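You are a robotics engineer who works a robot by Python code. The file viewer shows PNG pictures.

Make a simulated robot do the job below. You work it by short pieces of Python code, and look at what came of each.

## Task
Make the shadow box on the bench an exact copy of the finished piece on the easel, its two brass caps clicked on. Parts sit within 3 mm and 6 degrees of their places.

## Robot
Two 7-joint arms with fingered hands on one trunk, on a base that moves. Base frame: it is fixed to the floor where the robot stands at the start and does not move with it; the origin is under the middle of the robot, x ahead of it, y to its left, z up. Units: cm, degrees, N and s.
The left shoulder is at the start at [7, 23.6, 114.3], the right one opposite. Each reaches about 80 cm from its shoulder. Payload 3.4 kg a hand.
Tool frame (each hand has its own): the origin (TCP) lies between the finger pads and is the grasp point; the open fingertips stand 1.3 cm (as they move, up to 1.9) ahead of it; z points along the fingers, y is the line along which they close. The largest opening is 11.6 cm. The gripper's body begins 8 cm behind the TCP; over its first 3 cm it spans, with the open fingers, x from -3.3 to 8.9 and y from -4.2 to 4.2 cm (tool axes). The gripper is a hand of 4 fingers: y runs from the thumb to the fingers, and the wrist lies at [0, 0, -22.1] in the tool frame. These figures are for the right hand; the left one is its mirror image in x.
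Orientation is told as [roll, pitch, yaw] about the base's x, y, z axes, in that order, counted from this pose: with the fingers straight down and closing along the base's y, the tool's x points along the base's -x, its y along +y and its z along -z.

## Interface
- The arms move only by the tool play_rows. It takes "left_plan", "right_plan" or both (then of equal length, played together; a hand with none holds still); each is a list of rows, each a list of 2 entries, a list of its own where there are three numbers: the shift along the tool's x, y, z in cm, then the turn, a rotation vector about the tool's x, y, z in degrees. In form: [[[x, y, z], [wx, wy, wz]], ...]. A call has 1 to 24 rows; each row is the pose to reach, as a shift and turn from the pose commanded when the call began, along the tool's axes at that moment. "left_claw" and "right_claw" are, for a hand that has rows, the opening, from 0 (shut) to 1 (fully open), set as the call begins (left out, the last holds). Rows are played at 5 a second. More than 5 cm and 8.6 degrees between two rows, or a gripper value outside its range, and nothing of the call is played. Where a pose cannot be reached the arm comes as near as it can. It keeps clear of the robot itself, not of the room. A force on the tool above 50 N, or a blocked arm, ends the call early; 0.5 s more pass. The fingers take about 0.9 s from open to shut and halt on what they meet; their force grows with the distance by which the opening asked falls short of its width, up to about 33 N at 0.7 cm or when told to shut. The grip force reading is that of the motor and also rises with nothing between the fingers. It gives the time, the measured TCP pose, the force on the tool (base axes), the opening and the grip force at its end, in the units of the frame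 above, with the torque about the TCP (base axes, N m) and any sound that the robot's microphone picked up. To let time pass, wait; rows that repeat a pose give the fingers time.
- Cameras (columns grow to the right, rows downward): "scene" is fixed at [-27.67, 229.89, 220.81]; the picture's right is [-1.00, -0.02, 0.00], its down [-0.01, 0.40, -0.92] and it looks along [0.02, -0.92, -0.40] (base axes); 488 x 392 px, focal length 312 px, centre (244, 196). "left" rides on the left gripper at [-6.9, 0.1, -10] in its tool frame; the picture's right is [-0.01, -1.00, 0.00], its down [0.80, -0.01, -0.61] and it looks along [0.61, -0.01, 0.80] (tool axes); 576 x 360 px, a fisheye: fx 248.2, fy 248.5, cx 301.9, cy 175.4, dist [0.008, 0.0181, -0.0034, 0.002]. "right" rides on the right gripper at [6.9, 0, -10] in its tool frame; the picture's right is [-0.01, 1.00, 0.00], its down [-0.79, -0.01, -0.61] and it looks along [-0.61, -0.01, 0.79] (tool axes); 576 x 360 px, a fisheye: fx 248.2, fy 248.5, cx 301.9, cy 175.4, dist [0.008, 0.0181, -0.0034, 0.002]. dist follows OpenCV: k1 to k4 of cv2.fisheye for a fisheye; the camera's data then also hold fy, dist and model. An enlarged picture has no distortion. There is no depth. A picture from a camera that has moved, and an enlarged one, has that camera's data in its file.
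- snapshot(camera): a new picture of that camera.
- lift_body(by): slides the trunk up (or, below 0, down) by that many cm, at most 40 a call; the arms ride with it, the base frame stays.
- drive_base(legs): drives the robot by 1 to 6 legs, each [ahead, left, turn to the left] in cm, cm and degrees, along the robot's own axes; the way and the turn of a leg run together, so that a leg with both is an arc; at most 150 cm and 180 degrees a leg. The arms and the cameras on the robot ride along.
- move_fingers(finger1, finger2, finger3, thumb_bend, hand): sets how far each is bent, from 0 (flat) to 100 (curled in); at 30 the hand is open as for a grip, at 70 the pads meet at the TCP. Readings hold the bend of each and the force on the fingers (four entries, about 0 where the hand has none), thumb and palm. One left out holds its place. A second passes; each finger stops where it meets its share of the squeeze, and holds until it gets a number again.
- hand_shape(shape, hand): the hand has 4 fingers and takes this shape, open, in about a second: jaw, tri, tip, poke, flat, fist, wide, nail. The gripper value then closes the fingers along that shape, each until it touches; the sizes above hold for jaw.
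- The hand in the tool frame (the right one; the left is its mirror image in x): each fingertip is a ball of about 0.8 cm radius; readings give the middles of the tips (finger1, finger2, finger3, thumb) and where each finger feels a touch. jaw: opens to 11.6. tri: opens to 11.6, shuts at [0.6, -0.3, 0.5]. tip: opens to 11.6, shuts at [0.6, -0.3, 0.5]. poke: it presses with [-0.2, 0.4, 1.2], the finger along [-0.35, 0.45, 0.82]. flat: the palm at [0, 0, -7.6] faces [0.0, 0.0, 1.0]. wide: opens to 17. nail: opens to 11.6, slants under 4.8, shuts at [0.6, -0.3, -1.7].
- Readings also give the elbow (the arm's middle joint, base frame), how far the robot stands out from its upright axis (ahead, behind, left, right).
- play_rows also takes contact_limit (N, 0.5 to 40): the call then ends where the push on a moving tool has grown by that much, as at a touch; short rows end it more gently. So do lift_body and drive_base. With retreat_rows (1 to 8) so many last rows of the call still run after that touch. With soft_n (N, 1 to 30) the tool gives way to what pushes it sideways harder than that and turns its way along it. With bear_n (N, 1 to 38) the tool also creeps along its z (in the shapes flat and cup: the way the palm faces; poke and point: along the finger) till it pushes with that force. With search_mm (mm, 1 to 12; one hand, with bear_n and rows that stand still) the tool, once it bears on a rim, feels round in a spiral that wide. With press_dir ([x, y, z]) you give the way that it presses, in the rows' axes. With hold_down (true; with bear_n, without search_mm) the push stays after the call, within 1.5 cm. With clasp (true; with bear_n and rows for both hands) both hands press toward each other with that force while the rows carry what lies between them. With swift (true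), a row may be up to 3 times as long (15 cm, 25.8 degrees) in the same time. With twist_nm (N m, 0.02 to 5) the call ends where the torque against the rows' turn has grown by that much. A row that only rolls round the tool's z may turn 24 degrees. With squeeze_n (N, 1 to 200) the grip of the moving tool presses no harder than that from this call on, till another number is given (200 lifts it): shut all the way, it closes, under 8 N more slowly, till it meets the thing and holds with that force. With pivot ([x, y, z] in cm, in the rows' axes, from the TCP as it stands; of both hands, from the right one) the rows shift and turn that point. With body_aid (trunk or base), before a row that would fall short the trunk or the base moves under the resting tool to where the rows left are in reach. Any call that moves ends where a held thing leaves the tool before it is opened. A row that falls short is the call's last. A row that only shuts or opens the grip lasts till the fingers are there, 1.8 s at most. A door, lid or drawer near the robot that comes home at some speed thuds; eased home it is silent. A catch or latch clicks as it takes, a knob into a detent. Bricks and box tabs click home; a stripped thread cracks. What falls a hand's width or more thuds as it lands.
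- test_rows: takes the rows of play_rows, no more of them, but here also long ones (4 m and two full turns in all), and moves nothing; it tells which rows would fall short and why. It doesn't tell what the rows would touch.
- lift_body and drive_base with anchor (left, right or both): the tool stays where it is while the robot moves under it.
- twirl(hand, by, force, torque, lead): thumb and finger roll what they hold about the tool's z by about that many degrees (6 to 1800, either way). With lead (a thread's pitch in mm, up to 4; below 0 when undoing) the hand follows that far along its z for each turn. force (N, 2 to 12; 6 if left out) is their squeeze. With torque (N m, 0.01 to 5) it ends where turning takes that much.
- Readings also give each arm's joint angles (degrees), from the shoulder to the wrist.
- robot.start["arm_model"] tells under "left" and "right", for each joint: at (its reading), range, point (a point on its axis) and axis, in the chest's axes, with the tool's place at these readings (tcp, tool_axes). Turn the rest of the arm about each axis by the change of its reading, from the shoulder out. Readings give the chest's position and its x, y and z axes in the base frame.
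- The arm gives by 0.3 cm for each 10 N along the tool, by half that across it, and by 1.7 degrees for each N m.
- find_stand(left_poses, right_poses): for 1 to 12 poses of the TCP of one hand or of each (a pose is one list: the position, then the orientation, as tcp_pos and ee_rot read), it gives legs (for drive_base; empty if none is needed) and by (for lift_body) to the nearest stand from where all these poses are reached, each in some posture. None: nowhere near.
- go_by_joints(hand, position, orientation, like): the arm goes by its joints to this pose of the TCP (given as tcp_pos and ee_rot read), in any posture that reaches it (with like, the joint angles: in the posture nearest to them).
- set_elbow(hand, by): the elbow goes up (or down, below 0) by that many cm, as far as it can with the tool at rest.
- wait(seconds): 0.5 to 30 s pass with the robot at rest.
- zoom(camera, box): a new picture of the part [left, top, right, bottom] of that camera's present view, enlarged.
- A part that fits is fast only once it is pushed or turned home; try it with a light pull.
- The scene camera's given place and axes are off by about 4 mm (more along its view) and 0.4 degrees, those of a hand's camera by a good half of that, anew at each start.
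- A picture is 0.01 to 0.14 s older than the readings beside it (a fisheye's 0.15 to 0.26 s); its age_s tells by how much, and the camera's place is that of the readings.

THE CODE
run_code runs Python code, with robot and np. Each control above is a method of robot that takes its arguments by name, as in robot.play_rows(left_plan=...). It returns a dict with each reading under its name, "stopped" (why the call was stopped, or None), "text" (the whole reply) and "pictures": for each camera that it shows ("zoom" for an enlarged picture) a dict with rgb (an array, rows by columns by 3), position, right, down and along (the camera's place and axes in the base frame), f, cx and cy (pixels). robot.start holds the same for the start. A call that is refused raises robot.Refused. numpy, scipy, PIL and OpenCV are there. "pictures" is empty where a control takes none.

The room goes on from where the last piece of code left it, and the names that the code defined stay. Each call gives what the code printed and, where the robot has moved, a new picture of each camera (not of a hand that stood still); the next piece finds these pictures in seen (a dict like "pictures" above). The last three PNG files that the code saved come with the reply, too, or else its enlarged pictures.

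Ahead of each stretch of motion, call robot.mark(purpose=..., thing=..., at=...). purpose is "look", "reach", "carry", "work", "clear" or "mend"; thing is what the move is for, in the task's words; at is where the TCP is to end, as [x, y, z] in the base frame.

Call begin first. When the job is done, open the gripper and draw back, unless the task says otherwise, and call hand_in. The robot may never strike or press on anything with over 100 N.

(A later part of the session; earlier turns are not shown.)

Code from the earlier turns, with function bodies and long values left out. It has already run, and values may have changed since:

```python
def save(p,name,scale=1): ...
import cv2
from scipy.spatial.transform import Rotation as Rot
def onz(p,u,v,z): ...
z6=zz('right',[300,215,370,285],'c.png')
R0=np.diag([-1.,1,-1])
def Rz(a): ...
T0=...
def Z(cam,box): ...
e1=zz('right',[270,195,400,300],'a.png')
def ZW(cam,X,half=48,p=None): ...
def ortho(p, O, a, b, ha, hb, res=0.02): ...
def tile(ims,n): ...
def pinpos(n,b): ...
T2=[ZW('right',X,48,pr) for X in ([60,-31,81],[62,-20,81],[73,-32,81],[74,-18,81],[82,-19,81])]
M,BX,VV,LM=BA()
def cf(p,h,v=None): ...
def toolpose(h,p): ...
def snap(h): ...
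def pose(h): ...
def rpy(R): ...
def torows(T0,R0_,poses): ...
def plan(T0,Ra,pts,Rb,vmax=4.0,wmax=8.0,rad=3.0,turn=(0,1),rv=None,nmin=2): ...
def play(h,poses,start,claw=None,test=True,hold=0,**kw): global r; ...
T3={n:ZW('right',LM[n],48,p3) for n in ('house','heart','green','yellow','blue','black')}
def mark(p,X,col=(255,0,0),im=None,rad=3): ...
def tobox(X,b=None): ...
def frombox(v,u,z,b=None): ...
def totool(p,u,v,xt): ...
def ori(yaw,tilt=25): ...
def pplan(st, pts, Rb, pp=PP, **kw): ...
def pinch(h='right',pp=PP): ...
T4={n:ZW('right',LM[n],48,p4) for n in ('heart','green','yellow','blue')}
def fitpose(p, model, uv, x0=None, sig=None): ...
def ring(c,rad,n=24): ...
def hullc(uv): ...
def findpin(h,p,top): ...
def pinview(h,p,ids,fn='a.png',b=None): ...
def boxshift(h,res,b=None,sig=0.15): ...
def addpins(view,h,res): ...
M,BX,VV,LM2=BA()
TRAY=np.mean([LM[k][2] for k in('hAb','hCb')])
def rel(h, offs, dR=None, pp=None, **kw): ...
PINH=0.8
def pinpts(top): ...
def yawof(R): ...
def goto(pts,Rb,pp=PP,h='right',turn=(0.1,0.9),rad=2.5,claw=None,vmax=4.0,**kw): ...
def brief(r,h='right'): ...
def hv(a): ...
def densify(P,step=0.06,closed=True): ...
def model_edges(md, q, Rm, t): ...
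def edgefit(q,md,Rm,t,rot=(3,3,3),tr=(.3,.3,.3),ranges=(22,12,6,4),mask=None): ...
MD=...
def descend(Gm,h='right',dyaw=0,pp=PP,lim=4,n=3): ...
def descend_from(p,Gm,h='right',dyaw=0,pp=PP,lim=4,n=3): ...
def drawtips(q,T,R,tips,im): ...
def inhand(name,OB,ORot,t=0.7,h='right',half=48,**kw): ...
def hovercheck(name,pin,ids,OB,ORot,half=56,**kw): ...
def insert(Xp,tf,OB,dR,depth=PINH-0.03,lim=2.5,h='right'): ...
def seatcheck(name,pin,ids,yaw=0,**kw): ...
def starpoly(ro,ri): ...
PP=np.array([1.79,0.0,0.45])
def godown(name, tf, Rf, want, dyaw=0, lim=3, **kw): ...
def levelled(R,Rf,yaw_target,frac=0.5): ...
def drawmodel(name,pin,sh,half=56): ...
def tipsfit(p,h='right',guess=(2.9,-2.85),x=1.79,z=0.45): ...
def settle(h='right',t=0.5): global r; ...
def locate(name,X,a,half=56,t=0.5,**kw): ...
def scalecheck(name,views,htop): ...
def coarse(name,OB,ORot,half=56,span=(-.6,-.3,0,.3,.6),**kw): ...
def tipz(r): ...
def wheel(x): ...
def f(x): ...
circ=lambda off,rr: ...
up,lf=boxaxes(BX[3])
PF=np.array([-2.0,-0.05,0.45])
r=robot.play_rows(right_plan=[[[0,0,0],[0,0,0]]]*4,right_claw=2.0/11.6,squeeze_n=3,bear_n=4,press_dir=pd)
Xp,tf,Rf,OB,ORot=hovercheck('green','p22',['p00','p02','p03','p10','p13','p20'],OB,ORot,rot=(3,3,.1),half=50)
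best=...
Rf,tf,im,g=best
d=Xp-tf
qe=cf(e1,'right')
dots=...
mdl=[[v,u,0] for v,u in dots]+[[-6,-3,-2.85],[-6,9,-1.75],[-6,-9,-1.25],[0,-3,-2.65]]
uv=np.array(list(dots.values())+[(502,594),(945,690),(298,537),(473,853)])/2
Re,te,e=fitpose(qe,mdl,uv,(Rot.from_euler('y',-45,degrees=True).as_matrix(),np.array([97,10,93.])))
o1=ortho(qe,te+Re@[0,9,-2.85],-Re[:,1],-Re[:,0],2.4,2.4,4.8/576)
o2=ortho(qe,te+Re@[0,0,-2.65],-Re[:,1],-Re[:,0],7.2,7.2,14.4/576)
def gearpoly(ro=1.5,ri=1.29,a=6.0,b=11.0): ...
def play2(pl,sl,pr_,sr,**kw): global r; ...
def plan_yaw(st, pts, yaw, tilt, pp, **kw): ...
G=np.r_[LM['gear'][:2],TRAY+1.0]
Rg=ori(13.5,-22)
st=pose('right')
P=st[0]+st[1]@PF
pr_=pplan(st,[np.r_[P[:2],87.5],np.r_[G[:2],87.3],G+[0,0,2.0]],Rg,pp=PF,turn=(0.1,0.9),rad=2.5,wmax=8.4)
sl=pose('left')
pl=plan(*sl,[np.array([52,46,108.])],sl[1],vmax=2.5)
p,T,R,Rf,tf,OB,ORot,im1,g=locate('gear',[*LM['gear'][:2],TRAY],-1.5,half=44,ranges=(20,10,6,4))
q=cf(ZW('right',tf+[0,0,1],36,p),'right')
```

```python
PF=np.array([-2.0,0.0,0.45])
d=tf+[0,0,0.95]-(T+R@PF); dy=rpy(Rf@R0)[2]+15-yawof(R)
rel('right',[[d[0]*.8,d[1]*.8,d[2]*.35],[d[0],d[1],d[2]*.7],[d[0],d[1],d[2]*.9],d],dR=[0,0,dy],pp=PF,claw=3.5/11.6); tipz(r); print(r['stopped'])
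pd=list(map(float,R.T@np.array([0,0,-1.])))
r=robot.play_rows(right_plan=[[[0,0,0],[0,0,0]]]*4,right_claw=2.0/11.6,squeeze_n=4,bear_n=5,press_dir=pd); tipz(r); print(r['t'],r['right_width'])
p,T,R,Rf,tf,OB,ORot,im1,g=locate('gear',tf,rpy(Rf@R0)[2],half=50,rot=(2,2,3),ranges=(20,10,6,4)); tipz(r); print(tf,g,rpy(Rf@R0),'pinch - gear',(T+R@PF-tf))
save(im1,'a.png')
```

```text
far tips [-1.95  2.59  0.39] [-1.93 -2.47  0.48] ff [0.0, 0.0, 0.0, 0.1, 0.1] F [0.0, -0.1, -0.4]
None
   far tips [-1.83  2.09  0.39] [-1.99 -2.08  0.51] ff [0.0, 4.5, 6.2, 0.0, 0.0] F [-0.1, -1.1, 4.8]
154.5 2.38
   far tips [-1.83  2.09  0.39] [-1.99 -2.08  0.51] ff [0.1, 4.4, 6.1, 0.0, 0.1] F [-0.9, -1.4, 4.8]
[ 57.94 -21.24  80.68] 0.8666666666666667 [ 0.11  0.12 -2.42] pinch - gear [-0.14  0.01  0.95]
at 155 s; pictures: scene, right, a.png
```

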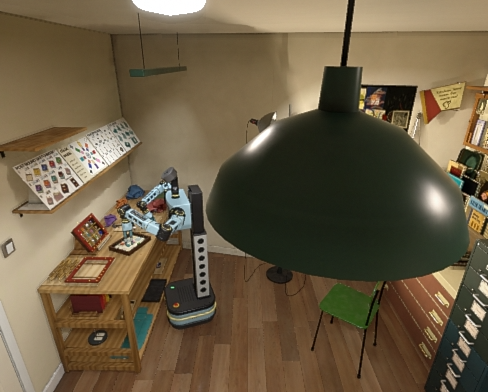

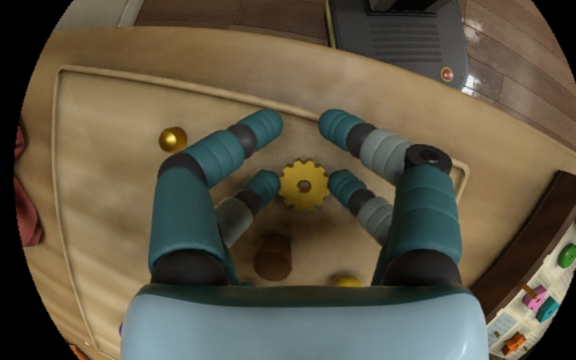

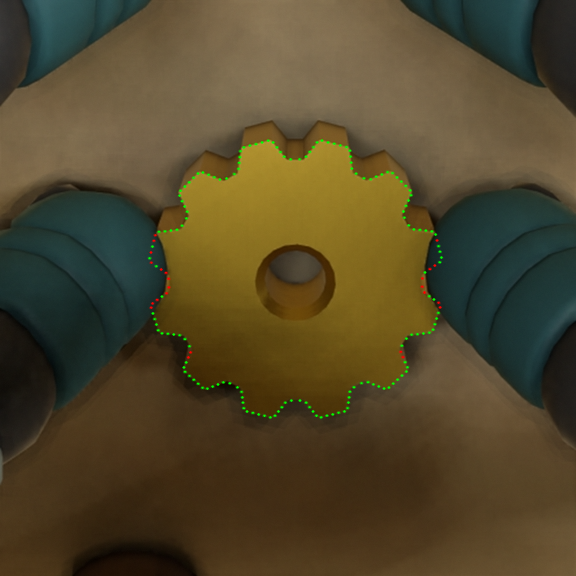

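```python
Xp=pinpos('p10',BX)+[0,0,0.15]; gy=rpy(Rf@R0)[2]; Rp=Rz(BX[3]+60-gy)@R
robot.mark(purpose='carry',thing='brass gear trinket',at=[float(x) for x in Xp-[0,0,PINH]-Rp@OB])
rel('right',[[0,0,.4],[0,0,1.1]]); tipz(r)
p,T,R,Rf,tf,OB2,OR2,im2,g=inhand('gear',OB,ORot,half=50,ranges=(12,6,4)); tipz(r); print(OB2-OB,g,rpy(Rf@R0),'pinch - gear',(T+R@PF-tf))
save(im2,'b.png')
if np.linalg.norm(OB2-OB)<0.2 and abs(rpy(Rf@R0)[:2]).max()<5:
    OB,ORot=OB2,OR2
    goto([np.r_[tf[:2],86.4],np.r_[Xp[:2],86.0],Xp+[0,0,1.2]],Rp,pp=OB,turn=(0.1,0.9),vmax=2.7); tipz(r); print(r['stopped'])
    Xp,tf,Rf,OB,ORot=hovercheck('gear','p10',['p00','p10','p20','p21','p02','p13','p23'],OB,ORot,half=50,ranges=(12,6,4))
```

```text
far tips [-1.83  2.09  0.39] [-1.99 -2.08  0.51] ff [0.1, 3.3, 3.2, 0.1, 0.0] F [-0.4, -0.9, -0.2]
   far tips [-1.83  2.09  0.39] [-1.99 -2.08  0.51] ff [0.0, 3.2, 3.4, 0.0, 0.0] F [-0.7, -0.6, -1.2]
[-0.01  0.02  0.05] 0.8444444444444444 [ 0.36  1.08 -2.42] pinch - gear [-0.12 -0.    1.  ]
   far tips [-1.83  2.09  0.39] [-1.99 -2.08  0.51] ff [0.0, 3.0, 3.0, 0.0, 0.1] F [0.2, 0.0, -0.4]
None
in hand moved [-0.02  0.    0.03] [-0.3   0.49 -0.16] fit 0.82
[('p00', 0.99), ('p21', 0.86), ('p02', 0.87)]
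box shift [-0.   -0.04  0.13] res [-0.01 -0.    0.   -0.01  0.    0.01]
hole - pin top [0.03 0.12 1.38] turn [ 0.44  1.69 59.54]
at 162 s; pictures: scene, right, b.png, a.png
```

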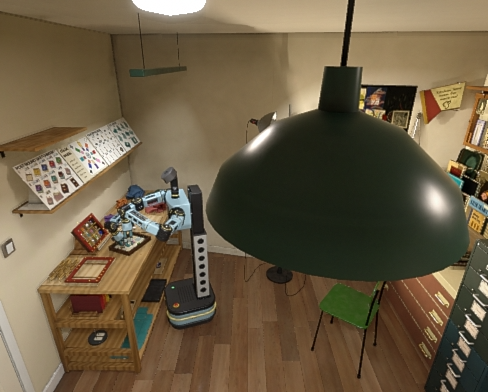

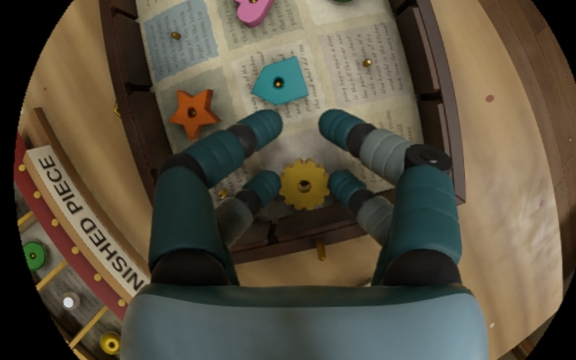

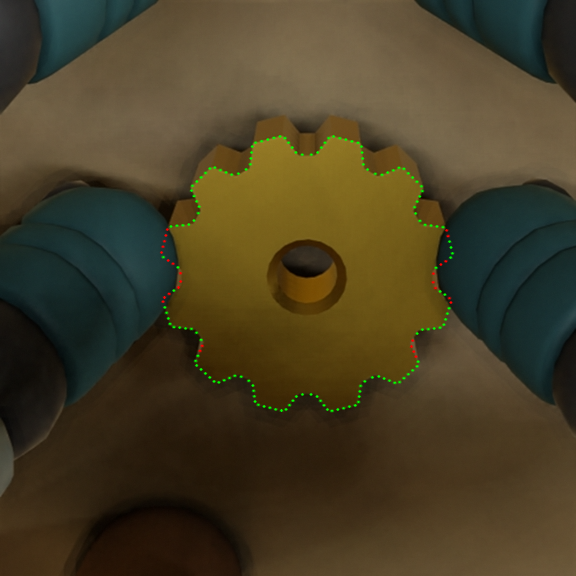

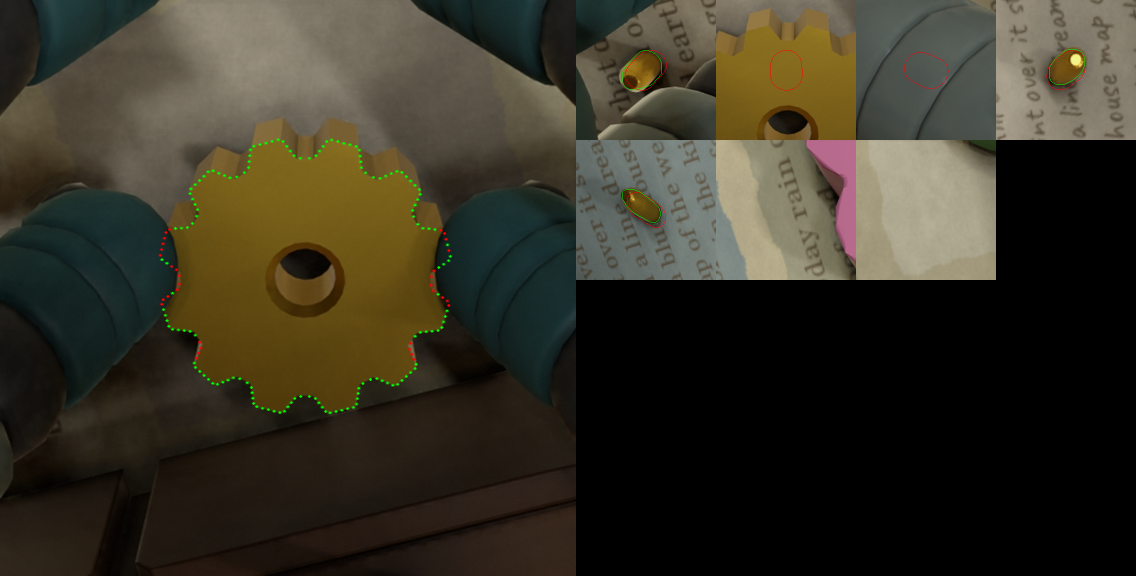

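```python
ez=cf(Z('right',[20,265,115,360]),'right'); 
o2=ortho(ez,te+Re@[0,3,-2.75],-Re[:,1],-Re[:,0],10,10,20/576); save(o2,'b.png')
insert(Xp,tf,OB,[0,0,0.46],depth=0.66,lim=3); tipz(r); print(r['stopped'])
Xp,tf,Rf,OB,ORot=hovercheck('gear','p10',['p00','p20','p21','p02'],OB,ORot,half=50,ranges=(12,6,4))
if (tf-Xp)[2]<-0.35 and np.linalg.norm((tf-Xp)[:2])<0.2:
    robot.mark(purpose='clear',thing='brass gear trinket',at=[float(x) for x in pose('right')[0]])
    rel('right',[[0,0,0],[0,0,0]],claw=3.7/11.6,squeeze_n=10); tipz(r)
    _=seatcheck('gear','p10',['p00','p20','p21','p02'],rot=(1,1,4),tr=(.2,.2,.2),half=50)
```

```text
far tips [-1.83  2.09  0.39] [-1.99 -2.08  0.51] ff [0.1, 3.5, 3.0, 0.1, 0.0] F [-0.1, 1.0, -0.6]
None
in hand moved [-0.06  0.01 -0.06] [-0.12 -3.35 -0.13] fit 0.83
[('p21', 0.88), ('p02', 0.91)]
box shift [ 0.21 -0.09  0.16] res [ 0.   -0.01  0.    0.01]
hole - pin top [ 0.01 -0.05 -0.74] turn [ 1.83 -1.45 60.22]
   far tips [-1.88  2.65  0.41] [-1.94 -2.69  0.46] ff [0.0, 0.1, 0.0, 0.0, 0.1] F [-0.5, -0.5, 0.0]
in hand moved [ 0.05 -0.27 -0.13] [ 0.26  0.13 -0.84] fit 0.99
[('p21', 0.88), ('p02', 0.91)]
box shift [ 0.2  -0.08  0.16] res [ 0.   -0.01  0.    0.01]
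hole - pin top [ 0.01 -0.07 -0.81] turn [-0.06  0.14  0.88]
at 166 s; pictures: scene, right, b.png, a.png
```

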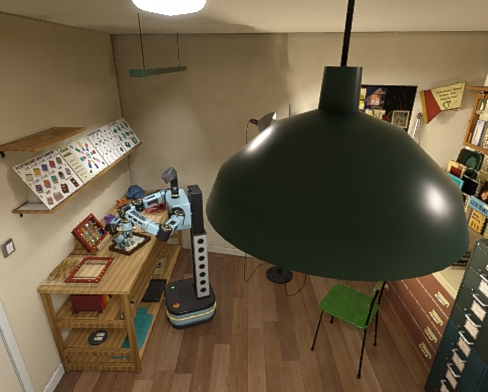

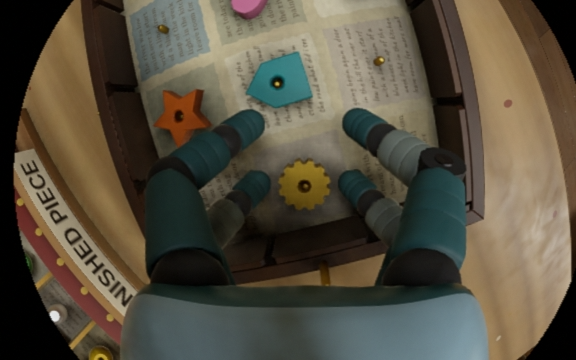

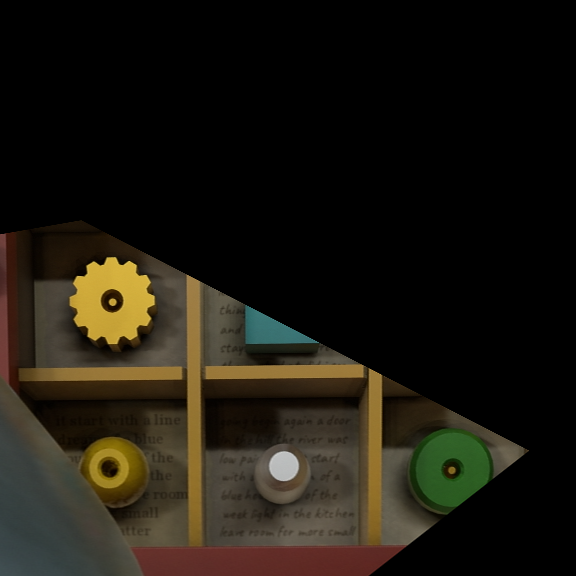

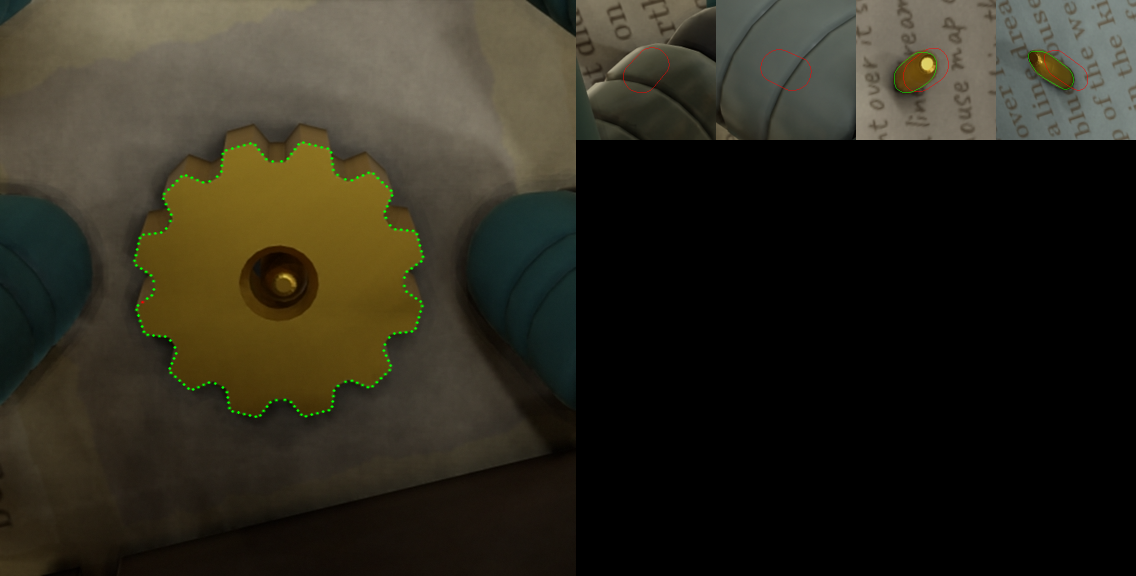

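```python
def beadprof(R_,H,rf):
    c=H/2; b=c/np.sqrt(1-(rf/R_)**2); zs=np.linspace(0,H,15); return [(R_*np.sqrt(1-((z-c)/b)**2),z) for z in zs]
MD['red']=MD['blue']={'prof':[(1.3,0),(1.3,2.6)],'rings':[(1.3,2.6),(0.41,2.6)],'zmin':0.05}
MD['yellow']={'prof':beadprof(1.2,2.1,0.66),'rings':[(0.66,2.1),(0.41,2.1)],'zmin':0.3}
MD['purple']=MD['yellow']
ims=[]
ims+=scalecheck('red',[cf(T2[4],'right','R2'),cf(z6,'right','R0')],2.6)
ims+=scalecheck('blue',[cf(T2[4],'right','R2'),cf(T4['blue'],'right','R4')],2.6)
ims+=scalecheck('yellow',[cf(T2[1],'right','R2'),cf(T3['yellow'],'right','R3')],2.1)
ims+=scalecheck('purple',[cf(T2[2],'right','R2'),cf(T0[2],'right','R0')],2.1)
save(tile(ims,4),'a.png')
LM['cork']=np.array([62.6,-22.1,83.05]); LM['cap1']=np.array([56.5,-29.5,82.0]); LM['cap2']=np.array([76.9,-15.5,82.0])
DIM={'red':(1.3,2.6),'blue':(1.3,2.6),'black':(1.3,2.6),'yellow':(1.2,2.1),'purple':(1.2,2.1),'tealbead':(1.2,2.1),'knob':(1.4,2.45),'cork':(1.15,2.4),'thimble':(1.0,2.25),'cap1':(.75,1.3),'cap2':(.75,1.3)}
ONTRAY=set(DIM)
def fingerpts(yn,yf):
    P=[];Rr=[]
    for x0,yt in ((1.79,yn),(-2.0,yf)):
        for sg in (1,-1):
            a=np.array([x0,sg*yt,0.45]); b=np.array([x0,sg*(4.2+0.45*(yt-2)),-4.15])
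            for t in np.linspace(0,1,14): P.append(a+(b-a)*t); Rr.append(0.8+0.2*t)
            P.append(a+[0,sg*0.3,0.6]); Rr.append(0.4)
    return np.array(P),np.array(Rr)
def cylgap(P,Rr,c,rad,top):
    dr=np.linalg.norm(P[:,:2]-c[:2],axis=1)-rad; dz=P[:,2]-top
    return np.min(np.where((dr<0)&(dz<0),np.maximum(dr,dz),np.hypot(np.maximum(dr,0),np.maximum(dz,0)))-Rr)
def traygap(name,yaw,tilt,pp,h,op):
    R=ori(yaw,tilt); P,Rr=fingerpts(op,op); W=np.r_[LM[name][:2],TRAY+h]+(P-pp)@R.T
    return min((cylgap(W,Rr,LM[n],DIM[n][0],TRAY+DIM[n][1]),n) for n in ONTRAY if n!=name)
PLAN=[('red','p00',22.2,PF,0,2.0),('cork','p13',67.2,PP,12,1.6),('yellow','p20',112.2,PF,0,1.1),('purple','p03',112.2,PP,0,1.1),('thimble','p21',157.2,PF,-15,1.15),('knob','p02',157.2,PP,12,1.9),('blue','p23',202.2,PF,0,2.0)]
keep=set(ONTRAY)
for n,pin,yw,pp,tl,h in PLAN:
    print(n,[(int(yw+d),round(traygap(n,yw+d,tl,pp,h,DIM[n][0]+0.8+0.45)[0],1)) for d in range(-90,91,15)]); ONTRAY.discard(n)
ONTRAY=keep
```

```text
red 0.8 scale 1.002 [-0.03 -0.01  0.09]
red 0.88 scale 1.006 [-0.28 -0.06  0.19]
blue 0.74 scale 1.006 [-0.11  0.05  0.19]
blue 0.99 scale 1.011 [-0.08 -0.17  0.12]
yellow 0.71 scale 1.01 [0.02 0.04 0.33]
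yellow 0.94 scale 1.011 [ 0.08 -0.19  0.17]
purple 0.72 scale 0.96 [ 0.89 -0.95 -1.28]
purple 0.74 scale 0.975 [ 1.27 -0.24 -0.77]
red [(-67, np.float64(0.4)), (-52, np.float64(0.8)), (-37, np.float64(0.3)), (-22, np.float64(-0.3)), (-7, np.float64(-0.1)), (7, np.float64(0.6)), (22, np.float64(-0.3)), (37, np.float64(-1.1)), (52, np.float64(-1.1)), (67, np.float64(-0.0)), (82, np.float64(0.6)), (97, np.float64(-0.5)), (112, np.float64(-1.3))]
cork [(-22, np.float64(0.2)), (-7, np.float64(-0.1)), (7, np.float64(-0.7)), (22, np.float64(-0.7)), (37, np.float64(-0.3)), (52, np.float64(0.2)), (67, np.float64(0.0)), (82, np.float64(-0.0)), (97, np.float64(-0.3)), (112, np.float64(-0.1)), (127, np.float64(0.7)), (142, np.float64(1.5)), (157, np.float64(1.1))]
yellow [(22, np.float64(2.1)), (37, np.float64(2.0)), (52, np.float64(1.0)), (67, np.float64(0.5)), (82, np.float64(0.7)), (97, np.float64(1.5)), (112, np.float64(1.7)), (127, np.float64(0.7)), (142, np.float64(-0.0)), (157, np.float64(0.1)), (172, np.float64(0.9)), (187, np.float64(1.9)), (202, np.float64(0.9))]
purple [(22, np.float64(-0.1)), (37, np.float64(-0.2)), (52, np.float64(0.2)), (67, np.float64(-0.8)), (82, np.float64(-1.6)), (97, np.float64(-1.2)), (112, np.float64(-0.1)), (127, np.float64(0.3)), (142, np.float64(-0.9)), (157, np.float64(-1.6)), (172, np.float64(-1.0)), (187, np.float64(0.1)), (202, np.float64(-0.1))]
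thimble [(67, np.float64(1.5)), (82, np.float64(2.3)), (97, np.float64(1.9)), (112, np.float64(1.8)), (127, np.float64(2.1)), (142, np.float64(2.7)), (157, np.float64(3.6)), (172, np.float64(4.5)), (187, np.float64(5.3)), (202, np.float64(4.4)), (217, np.float64(3.5)), (232, np.float64(2.7)), (247, np.float64(2.1))]
knob [(67, np.float64(1.5)), (82, np.float64(1.1)), (97, np.float64(1.1)), (112, np.float64(1.3)), (127, np.float64(1.8)), (142, np.float64(2.5)), (157, np.float64(3.2)), (172, np.float64(3.6)), (187, np.float64(2.9)), (202, np.float64(2.6)), (217, np.float64(2.7)), (232, np.float64(2.0)), (247, np.float64(1.4))]
blue [(112, np.float64(3.6)), (127, np.float64(4.2)), (142, np.float64(3.6)), (157, np.float64(3.0)), (172, np.float64(2.3)), (187, np.float64(1.7)), (202, np.float64(1.3)), (217, np.float64(1.1)), (232, np.float64(1.3)), (247, np.float64(0.9)), (262, np.float64(-0.3)), (277, np.float64(-0.3)), (292, np.float64(0.3))]
at 166 s; pictures: a.png
```

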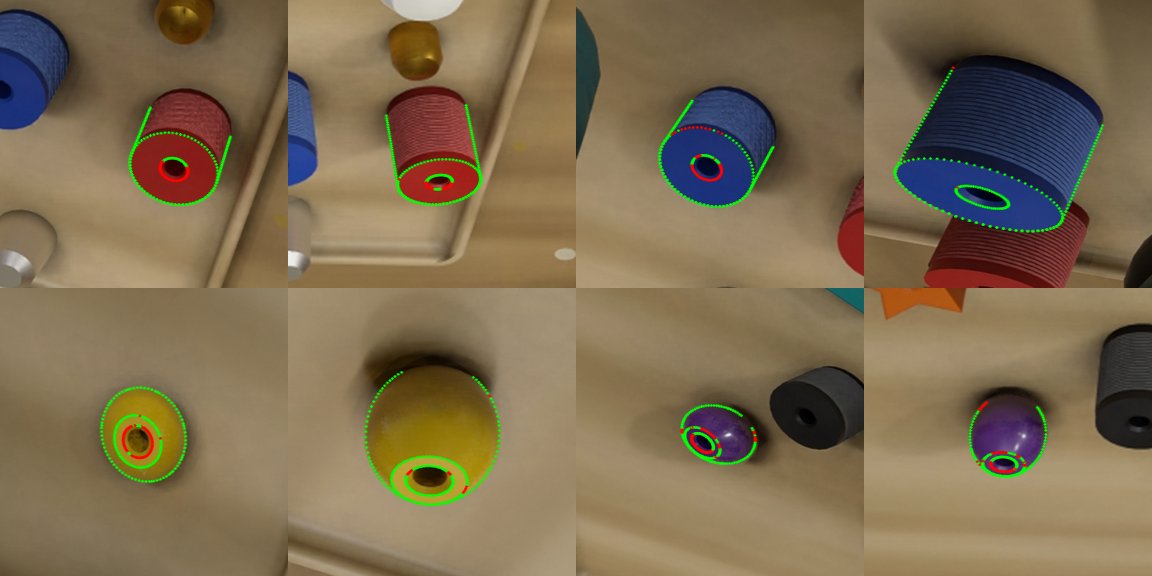

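```python
import itertools
SPEC={'red':('p00',22.2,0,2.0),'cork':('p13',247.2,14,1.6),'yellow':('p20',112.2,0,1.1),'purple':('p03',292.2,0,1.1),'thimble':('p21',157.2,15,1.15),'knob':('p02',337.2,10,1.9),'blue':('p23',202.2,0,2.0)}
# gap of each thing to each other, per direction of the idle pair (far-pair yaw)
YS=np.arange(0,360,7.5); GAP={}
for n,(pin,yw,tl,h) in SPEC.items():
    P_,Rr=fingerpts(*[DIM[n][0]+0.8+0.45]*2)
    for y in YS:
        W=np.r_[LM[n][:2],TRAY+h]+(P_-PF)@ori(y,-tl).T
        for m in DIM:
            if m!=n: GAP[n,y,m]=cylgap(W,Rr,LM[m],DIM[m][0],TRAY+DIM[m][1])
from functools import lru_cache
@lru_cache(None)
def best(cur,left):
    if not left: return 0,()
    out=(1e9,())
    for n in left:
        others=[m for m in DIM if m!=n and (m in left or m not in SPEC)]; ok=[y for y in YS if min(GAP[n,y,m] for m in others)>0.65]
        for pair,off in (('far',0),('near',180)):
            yp=(SPEC[n][1]+off)%360
            if not 15<yp<260: continue
            c=[(max(abs((y+off)%360-cur),70)+max(abs((y+off)%360-yp),70),(y+off)%360) for y in ok if 10<(y+off)%360<230]
            if not c: continue
            c,y=min(c,key=lambda t:t[0]+0.05*abs(t[1]-yp)+0.05*abs(t[1]-cur)); rest=best(yp,tuple(m for m in left if m!=n))
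            tot=c+rest[0]+0.05*abs(y-yp)+0.05*abs(y-cur)
            if tot<out[0]: out=(tot,((n,pair,float(y),yp,round(float(min(GAP[n,(y+off)%360,m] for m in others)),1)),)+rest[1])
    return out
print(*best(52.,tuple(SPEC))[1],sep='\n')
```

```text
at 166 s; pictures: none, as the robot has not moved
```

```python
for n in SPEC:
    fixed=[m for m in DIM if m not in SPEC]
    print(n,[(int(y),round(float(min(GAP[n,y,m] for m in fixed)),1)) for y in YS if min(GAP[n,y,m] for m in fixed)>0.3][::2] if n in('purple','cork') else '')
```

```text
red 
cork [(0, 2.4), (15, 1.7), (30, 1.0), (45, 0.4), (97, 0.6), (225, 0.3), (285, 0.5), (300, 1.2), (315, 1.9), (330, 2.6), (345, 3.1)]
yellow 
purple [(60, 0.6), (75, 1.4), (90, 2.2), (105, 2.9), (120, 3.5), (135, 3.1), (150, 2.4), (165, 1.6), (180, 0.8), (300, 0.5)]
thimble 
knob 
blue
at 166 s; pictures: none, as the robot has not moved
```

```python
res_=best(52.,tuple(SPEC)); print(res_[0])
for n in SPEC: print(n,best(112.,(n,)))
for x in res_[1]: print(x)
```

```text
1000000000.0
red (np.float64(144.48999999999998), (('red', 'far', 82.5, 22.2, 0.8),))
cork (np.float64(142.29), (('cork', 'near', 112.5, 67.19999999999999, 0.8),))
yellow (np.float64(140.04), (('yellow', 'far', 112.5, 112.2, 2.0),))
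purple (1000000000.0, ())
thimble (np.float64(142.26000000000002), (('thimble', 'far', 112.5, 157.2, 6.5),))
knob (np.float64(142.26000000000002), (('knob', 'near', 112.5, 157.20000000000005, 1.3),))
blue (np.float64(144.48999999999998), (('blue', 'near', 45.0, 22.19999999999999, 1.2),))
at 166 s; pictures: none, as the robot has not moved
```

```python
@lru_cache(None)
def best(cur,left):
    if not left: return 0,()
    out=(1e9,())
    for n in left:
        others=[m for m in DIM if m!=n and (m in left or m not in SPEC)]; ok=[y for y in YS if min(GAP[n,y,m] for m in others)>0.75]
        for pair,off in (('far',0),('near',180)):
            yp=round((SPEC[n][1]+off)%360,1)
            if not 15<yp<300: continue
            c=[(max(abs((y+off)%360-cur),70)+max(abs((y+off)%360-yp),70),(y+off)%360) for y in ok if 10<(y+off)%360<255]
            if not c: continue
            c,y=min(c,key=lambda t:t[0]+0.05*abs(t[1]-yp)+0.05*abs(t[1]-cur)); rest=best(yp,tuple(m for m in left if m!=n))
            tot=c+rest[0]+0.05*abs(y-yp)+0.05*abs(y-cur)
            if tot<out[0]: out=(tot,((n,pair,float(y),yp,round(float(min(GAP[n,(y+off)%360,m] for m in others)),1)),)+rest[1])
    return out
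SEQ=best(52.,tuple(SPEC))[1]
for x in SEQ: print(x)
```

```text
('knob', 'near', 90.0, 157.2, 1.1)
('thimble', 'far', 157.5, 157.2, 3.6)
('cork', 'near', 127.5, 67.2, 0.8)
('yellow', 'far', 90.0, 112.2, 1.1)
('blue', 'far', 135.0, 202.2, 1.2)
('red', 'near', 195.0, 202.2, 1.1)
('purple', 'far', 180.0, 292.2, 0.8)
at 166 s; pictures: none, as the robot has not moved
```

```python
PAIR={'near':PP,'far':PF}
def tiltof(n,pair): return SPEC[n][2]*(1 if pair=='near' else -1)
def approach(k,label,up=2.2):
    n,pair,yw,yp,_g=SEQ[k]; pp=PAIR[pair]; G=np.r_[LM[n][:2],TRAY+SPEC[n][3]]; Rg=ori(yw,tiltof(n,pair))
    robot.mark(purpose='reach',thing=label,at=[float(x) for x in G-Rg@pp])
    st=pose('right'); P=st[0]+st[1]@pp; lo=min((st[0]+st[1]@a)[2] for a in (PP,PF)); zc=87.3+(P[2]-lo)
    ps=pplan(st,[np.r_[P[:2],zc],np.r_[G[:2],87.3],G+[0,0,up]],Rg,pp=pp,turn=(0.1,0.9),rad=2.0,wmax=8.4)
    # the opening changes only once the tips are out of the box
    i=next(i for i,(T,R) in enumerate(ps) if min((T+R@a)[2] for a in (PP,PF))>85.0)
    op=(2*DIM[n][0]+0.95)/11.6
    if abs(r['right_width']/11.6-op)<0.05: play('right',ps,st,claw=op,squeeze_n=10)
    else:
        play('right',ps[:i+1],st); play('right',ps[i+1:],ps[i],claw=op,squeeze_n=10)
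    brief(r)
approach(0,'white knob trinket')
p=settle(); q=cf(ZW('right',LM['knob']-[0,0,1],44,p),'right')
def side(q,c,half=1.9):
    d=c-q['position']; d[2]=0; d/=np.linalg.norm(d); return ortho(q,c,np.cross(d,[0,0,1]),[0,0,-1],half,half,2*half/576)
c=np.r_[LM['knob'][:2],TRAY+1.2]
save(tile([q['rgb'],side(cf(z6,'right','R0'),c)],2),'a.png')
```

```text
t 170.0 ok  F [-0.1, -0.6, 0.0] w 3.67 tips [1.95, 2.76, 0.44] [1.85, -2.68, 0.45] bend [57.0, 57.0, 57.0, 57.0] ff [0.0, 0.0, 0.0, 0.0, 0.1] q7 54.2
at 170 s; pictures: scene, right, a.png
```

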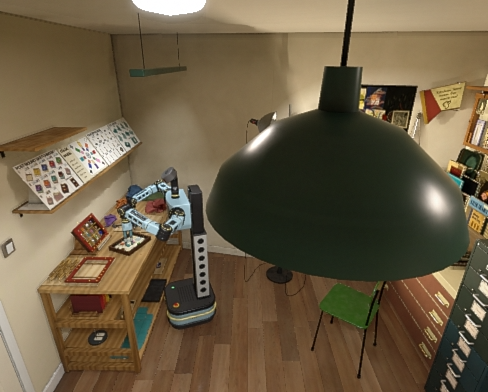

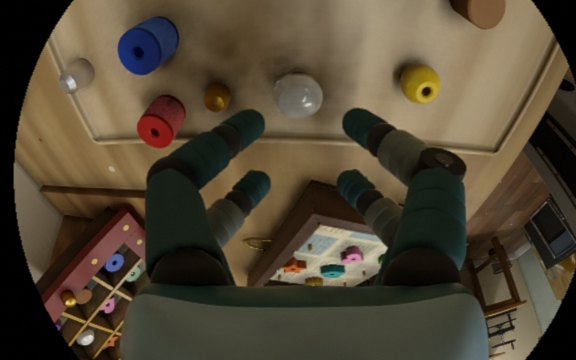

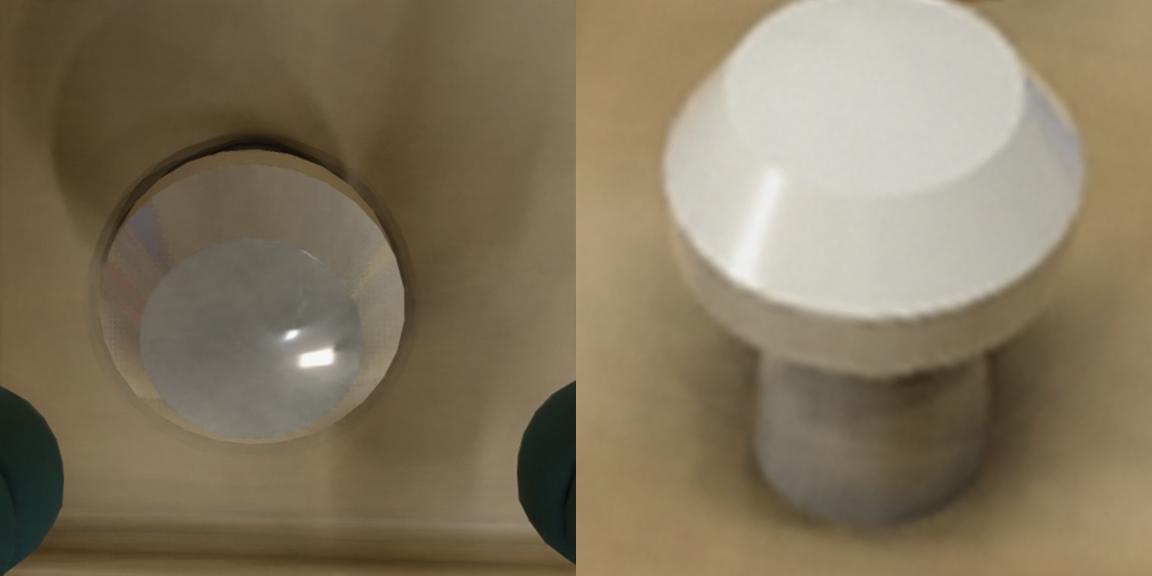

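```python
MD['knob']={'prof':[(1.33,1.6),(1.4,2.0),(1.0,2.5)],'rings':[(1.0,2.5),(1.4,2.0)],'zmin':1.7}
def coarse2(name,OB,ORot,half=56,sx=(0,),sy=(-.25,0,.25),**kw):
    p=snap('right'); T,R=toolpose('right',p); md=MD[name]; hh=md.get('h') or max(z for _,z in md['prof'])
    q=cf(ZW('right',T+R@(OB+ORot@[0,0,hh/2]),half,p),'right'); bst=None
    k=dict(rot=(3,3,.1),ranges=(16,8,5,3)); k.update(kw)
    for dx in sx:
      for dy in sy:
        Rf,tf,im,g=edgefit(q,md,R@ORot,T+R@(OB+[dx,dy,0]),**k)
        if bst is None or g>bst[-1]: bst=(p,T,R,Rf,tf,R.T@(tf-T),R.T@Rf,im,g)
    return bst
def findontray(n):
    T,R=pose('right'); return coarse2(n,R.T@(np.r_[LM[n][:2],TRAY]-T),R.T,sx=(-.2,0,.2),rot=(.3,.3,.1),tr=(.3,.3,.15))
def pick(n,pp,tf,h,squeeze=4,claw=1.2):
    T,R=pose('right'); d=tf+[0,0,h-0.03]-(T+R@pp)
    rel('right',[[d[0]*.8,d[1]*.8,d[2]*.35],[d[0],d[1],d[2]*.75],d]); brief(r)
    settle(); out=coarse2(n,R.T@(tf-d-T),R.T,sy=(0,),rot=(.3,.3,.1),tr=(.3,.3,.15)); e=(pp-out[5])@out[6]; T,R=out[1:3]
    print('before: pinch - thing',e,'along/side',(R.T@(e*[1,1,0]))[:2],round(out[8],2))
    if abs(e[2]-h)>0.2 or np.linalg.norm(e[:2])>0.25: print('NOT CLOSED'); save(out[7],'a.png'); return out
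    rel('right',[[0,0,0]]*2,claw=claw/11.6,squeeze_n=squeeze); settle(); brief(r); tipz(r)
    o2=coarse2(n,out[5],out[6]); print('after: pinch - thing',(pp-o2[5])@o2[6],rpy(o2[3]@R0),round(o2[8],2))
    save(tile([out[7],o2[7]],2),'a.png'); return o2
o=findontray('knob'); print(o[4],o[8]); save(o[7],'b.png')
p,T,R,Rf,tf,OB,ORot,im,g=pick('knob',PP,o[4],1.78)
```

```text
[ 72.25 -15.66  80.45] 1.0
t 171.6 ok  F [-0.4, 0.0, -0.8] w 3.67 tips [1.95, 2.76, 0.44] [1.85, -2.68, 0.45] bend [57.0, 57.0, 57.0, 57.0] ff [0.1, 0.1, 0.1, 0.0, 0.0] q7 53.4
before: pinch - thing [0.09 0.05 1.76] along/side [-0.05 -0.09] 0.9
t 173.7 ok  F [0.0, 0.7, -0.4] w 1.97 tips [1.9, 2.1, 0.48] [1.9, -1.79, 0.45] bend [61.0, 69.0, 69.0, 63.0] ff [5.3, 0.1, 0.1, 0.0, 5.3] q7 53.5
   far tips [-1.82  1.1   0.22] [-1.89 -1.02  0.27] ff [5.3, 0.1, 0.1, 0.0, 5.3] F [0.0, 0.7, -0.4]
after: pinch - thing [0.08 0.07 1.7 ] [ 0.25 -1.65  0.09] 0.86
at 174 s; pictures: scene, right, b.png, a.png
```

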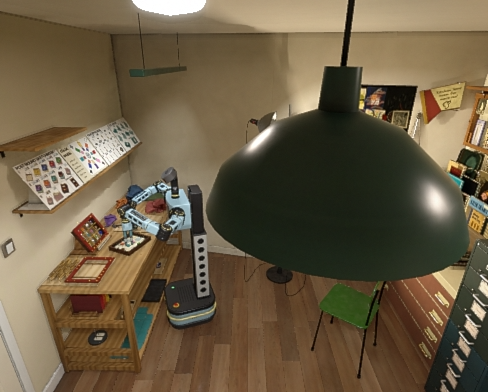

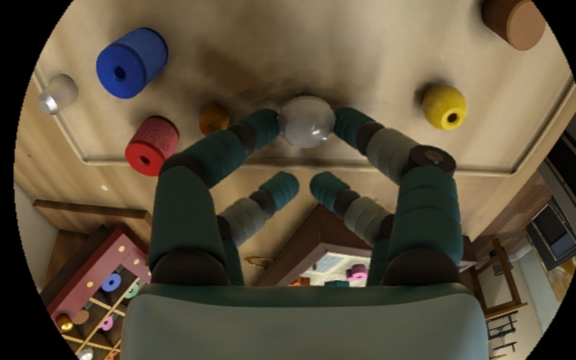

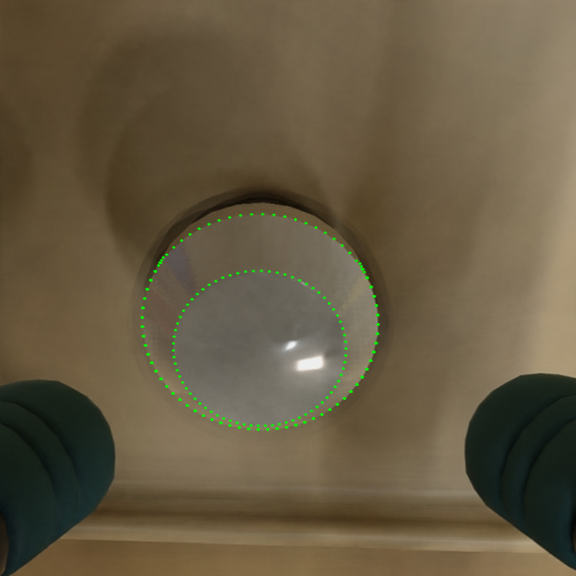

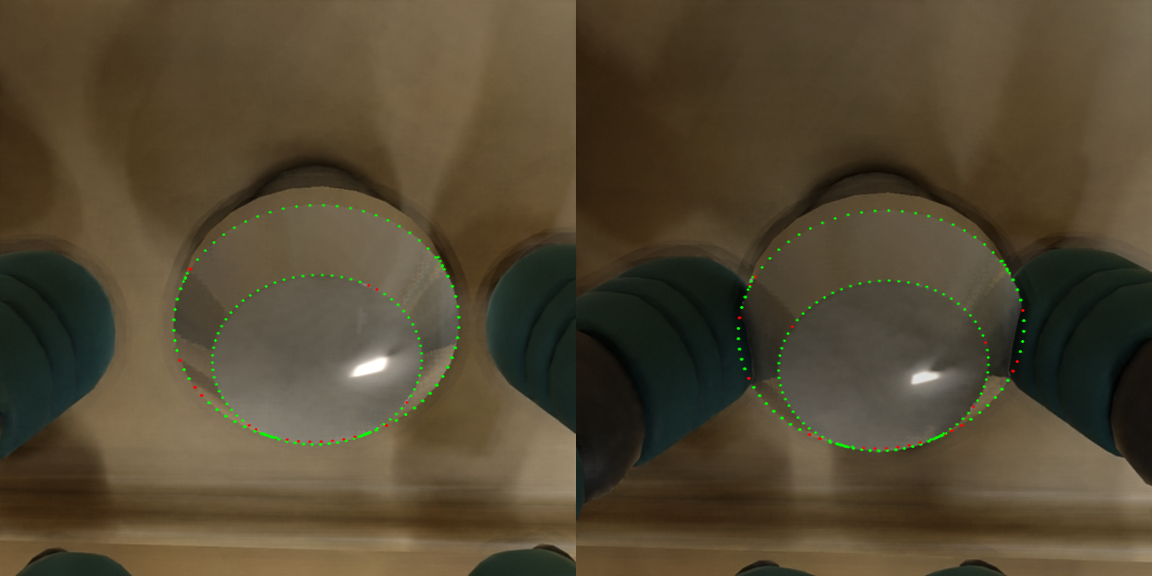

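```python
def carry(k,label,OB,ORot,ids,check=True,hover=1.1,vmax=3.3):
    n,pair,yw,yp,_g=SEQ[k]; pin=SPEC[n][0]; Xp=pinpos(pin,BX)+[0,0,0.15]
    T,R=pose('right'); Rp=Rz(yp-yawof(R))@R
    robot.mark(purpose='carry',thing=label,at=[float(x) for x in Xp-[0,0,PINH]-Rp@OB])
    if check:
        rel('right',[[0,0,.4],[0,0,1.0]]); settle(); o=coarse2(n,OB,ORot,sy=(0,)); tilt=np.degrees(np.arccos(o[3][2,2]))
        print('lifted: moved',o[5]-OB,'tilt',round(tilt,1),'fit',round(o[8],2),r['right_finger forces'][:5])
        if np.linalg.norm(o[5]-OB)>0.25 or tilt>7: save(o[7],'a.png'); print('NOT CARRIED'); return None
        T,R,OB,ORot=o[1],o[2],o[5],o[6]
    tf=T+R@OB
    goto([np.r_[tf[:2],86.3],np.r_[Xp[:2],86.0],Xp+[0,0,hover]],Rp,pp=OB,turn=(0.12,0.86),vmax=vmax,rad=2.0); brief(r)
    return hovercheck(n,pin,ids,OB,ORot,rot=(4,4,.1),ranges=(16,8,5,3))
o=carry(0,'white knob trinket',OB,ORot,['p00','p02','p03','p13','p20','p21','p23'])
```

```text
lifted: moved [ 0.   -0.06  0.03] tilt 0.9 fit 0.85 [5.2, 0.0, 0.0, 0.1, 5.2]
t 178.4 ok  F [0.5, -0.2, -0.1] w 1.89 tips [1.83, 2.03, 0.5] [1.9, -1.93, 0.4] bend [62.0, 69.0, 69.0, 63.0] ff [5.2, 0.0, 0.1, 0.0, 5.1] q7 9.2
in hand moved [-0.01  0.01 -0.01] [-0.29 -0.26  0.05] fit 0.84
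[('p00', 1.0), ('p02', 0.76), ('p03', 1.0)]
box shift [0.   0.03 0.28] res [ 0.   -0.01 -0.    0.  ]
hole - pin top [-0.12  0.02  0.98] turn [ 0.53 -0.09 90.29]
at 179 s; pictures: scene, right, a.png
```

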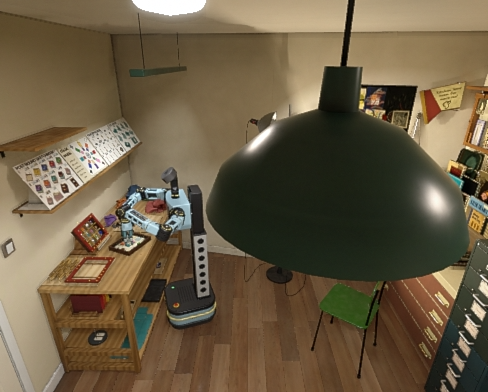

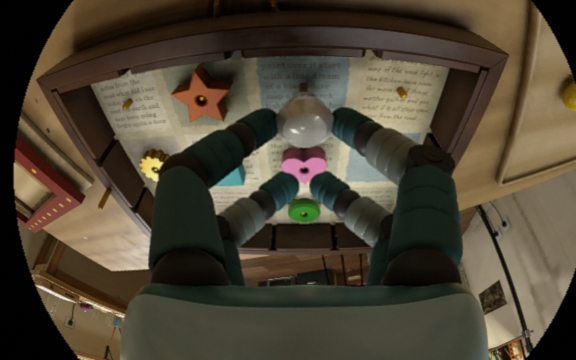

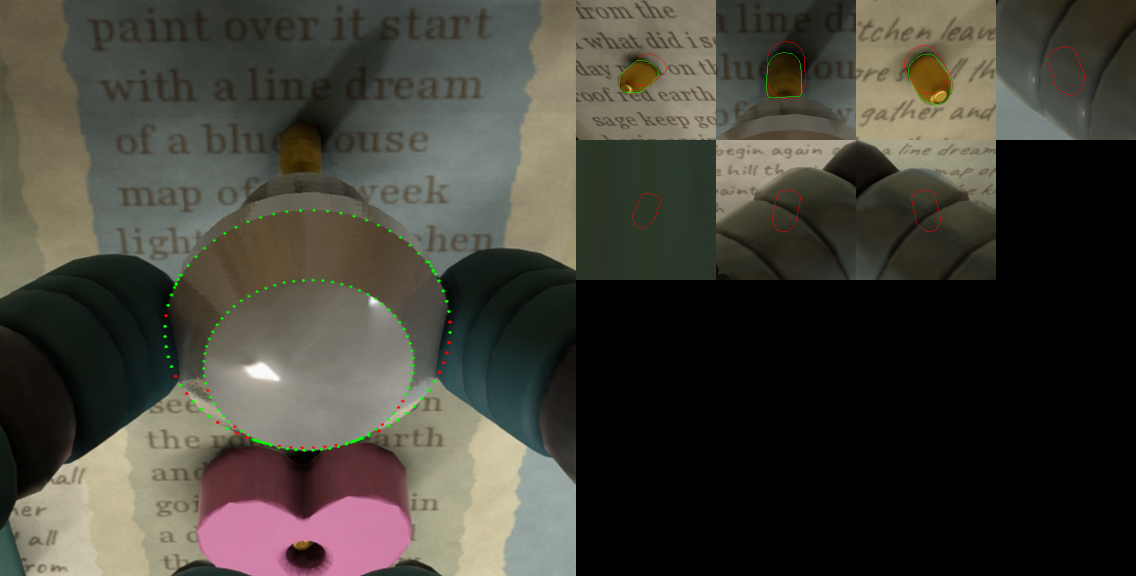

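```python
def place(k,label,o,ids,depth=0.72,bias=0.0,release=None,lim=3):
    n,pair,yw,yp,_g=SEQ[k]; pin=SPEC[n][0]; Xp,tf,Rf,OB,ORot=o
    T,R=pose('right'); cam=T+R@[6.9,0,-10]; v=cam-tf; tf2=tf+bias*v/np.linalg.norm(v)
    insert(Xp,tf2,OB,[0,0,0],depth=depth,lim=lim); brief(r)
    o=hovercheck(n,pin,ids,OB,ORot,rot=(4,4,.1),ranges=(16,8,5,3)); Xp,tf,Rf,OB,ORot=o; tilt=np.degrees(np.arccos(Rf[2,2]))
    if (tf-Xp)[2]+bias*0.8<-0.38 and np.linalg.norm((tf-Xp)[:2])<0.25 and tilt<8:
        robot.mark(purpose='clear',thing=label,at=[float(x) for x in pose('right')[0]])
        if release is None: rel('right',[[0,0,0]]*2,claw=(2*DIM[n][0]+0.7)/11.6,squeeze_n=10)
        else: globals()['r']=robot.move_fingers(hand='right',**release)
        brief(r); o=hovercheck(n,pin,ids,OB,ORot,rot=(3,3,.1),ranges=(24,12,6,3))
    else: print('NOT RELEASED')
    return o
o=place(0,'white knob trinket',o,['p00','p03','p13','p21','p23'],bias=0.1)
```

```text
t 180.3 ok  F [-0.5, -1.7, -0.3] w 1.9 tips [1.83, 2.03, 0.5] [1.9, -1.93, 0.4] bend [62.0, 69.0, 69.0, 63.0] ff [5.9, 0.1, 0.1, 0.0, 5.0] q7 8.8
in hand moved [ 0.07  0.04 -0.02] [-0.58  2.64  0.11] fit 0.83
[('p00', 0.97), ('p03', 0.99)]
box shift [-0.12 -0.06  0.18] res [ 0. -0. -0. -0.]
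hole - pin top [-0.    0.07 -0.67] turn [-2.52 -0.54 90.22]
t 182.3 ok  F [0.3, 0.3, -0.3] w 3.44 tips [1.86, 2.58, 0.53] [1.85, -2.67, 0.53] bend [58.0, 58.0, 58.0, 58.0] ff [0.0, 0.0, 0.0, 0.0, 0.1] q7 8.8
in hand moved [-0.04 -0.01 -0.08] [ 2.34 -7.66 -0.44] fit 0.63
[('p00', 0.98), ('p03', 1.01), ('p13', 0.88)]
box shift [-0.12 -0.06  0.19] res [-0.    0.    0.    0.01  0.   -0.02]
hole - pin top [-0.01  0.15 -0.59] turn [ 6.41  0.19 90.17]
at 183 s; pictures: scene, right, a.png
```

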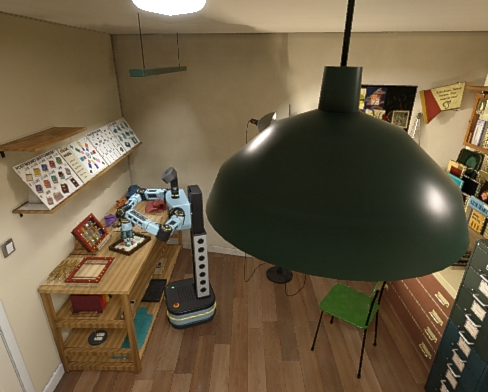

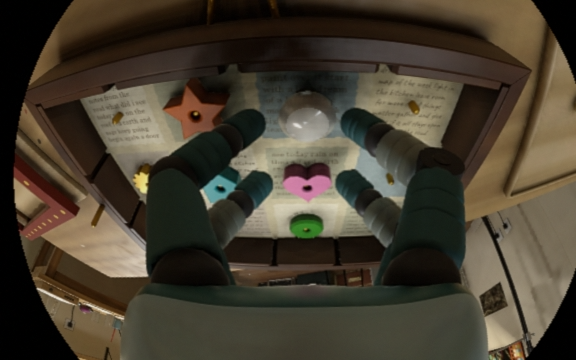

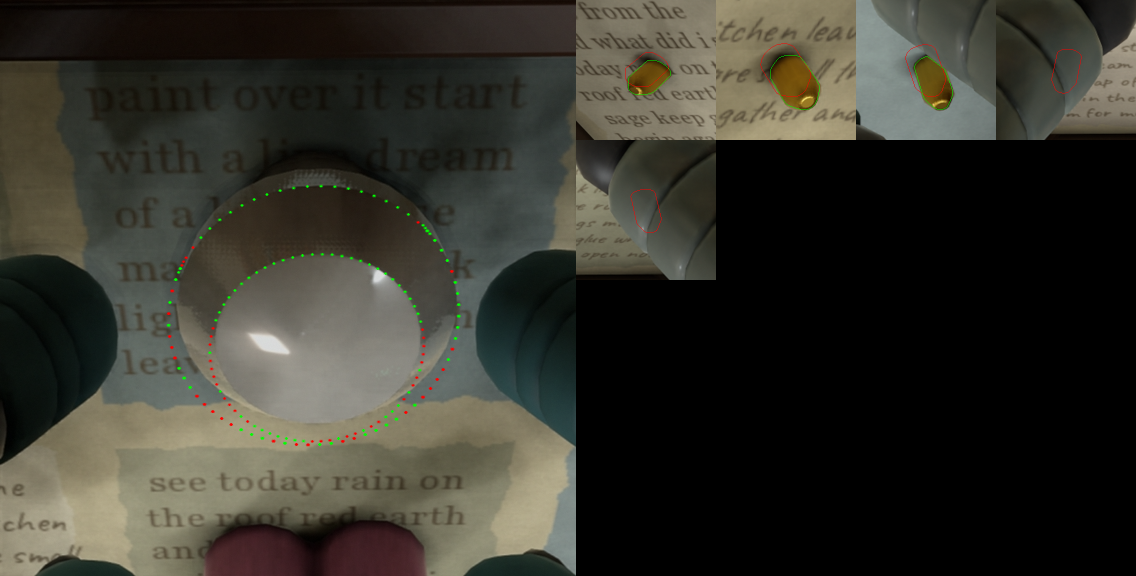

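```python
def seated(n,Xp):
    T,R=pose('right'); o=coarse2(n,R.T@(Xp-[0,0,PINH]-T),R.T,sx=(-.12,0,.12),sy=(-.1,.1),ranges=(8,5,3)); print(n,'seat error',o[4]-Xp+[0,0,PINH],'tilt',rpy(o[3]@R0)[:2],'fit',round(o[8],2)); return o
o=seated('knob',o[0]); ONTRAY.discard('knob'); im0=o[7]
if abs(rpy(o[3]@R0)[:2]).max()<3:
    approach(1,'thimble trinket')
    p=settle(); q=cf(ZW('right',LM['thimble']-[0,0,1],40,p),'right'); c=np.r_[LM['thimble'][:2],TRAY+1.2]
    save(tile([im0,q['rgb'],side(cf(z6,'right','R0'),c)],3),'a.png')
```

```text
knob seat error [-0.05  0.05 -0.28] tilt [-0.06 -0.06] fit 0.97
t 185.9 ok  F [0.0, -0.2, -0.5] w 2.78 tips [1.86, 2.3, 0.48] [1.89, -2.24, 0.47] bend [60.0, 60.0, 60.0, 61.0] ff [0.0, 0.0, 0.1, 0.0, 0.0] q7 -23.0
at 186 s; pictures: scene, right, a.png
```

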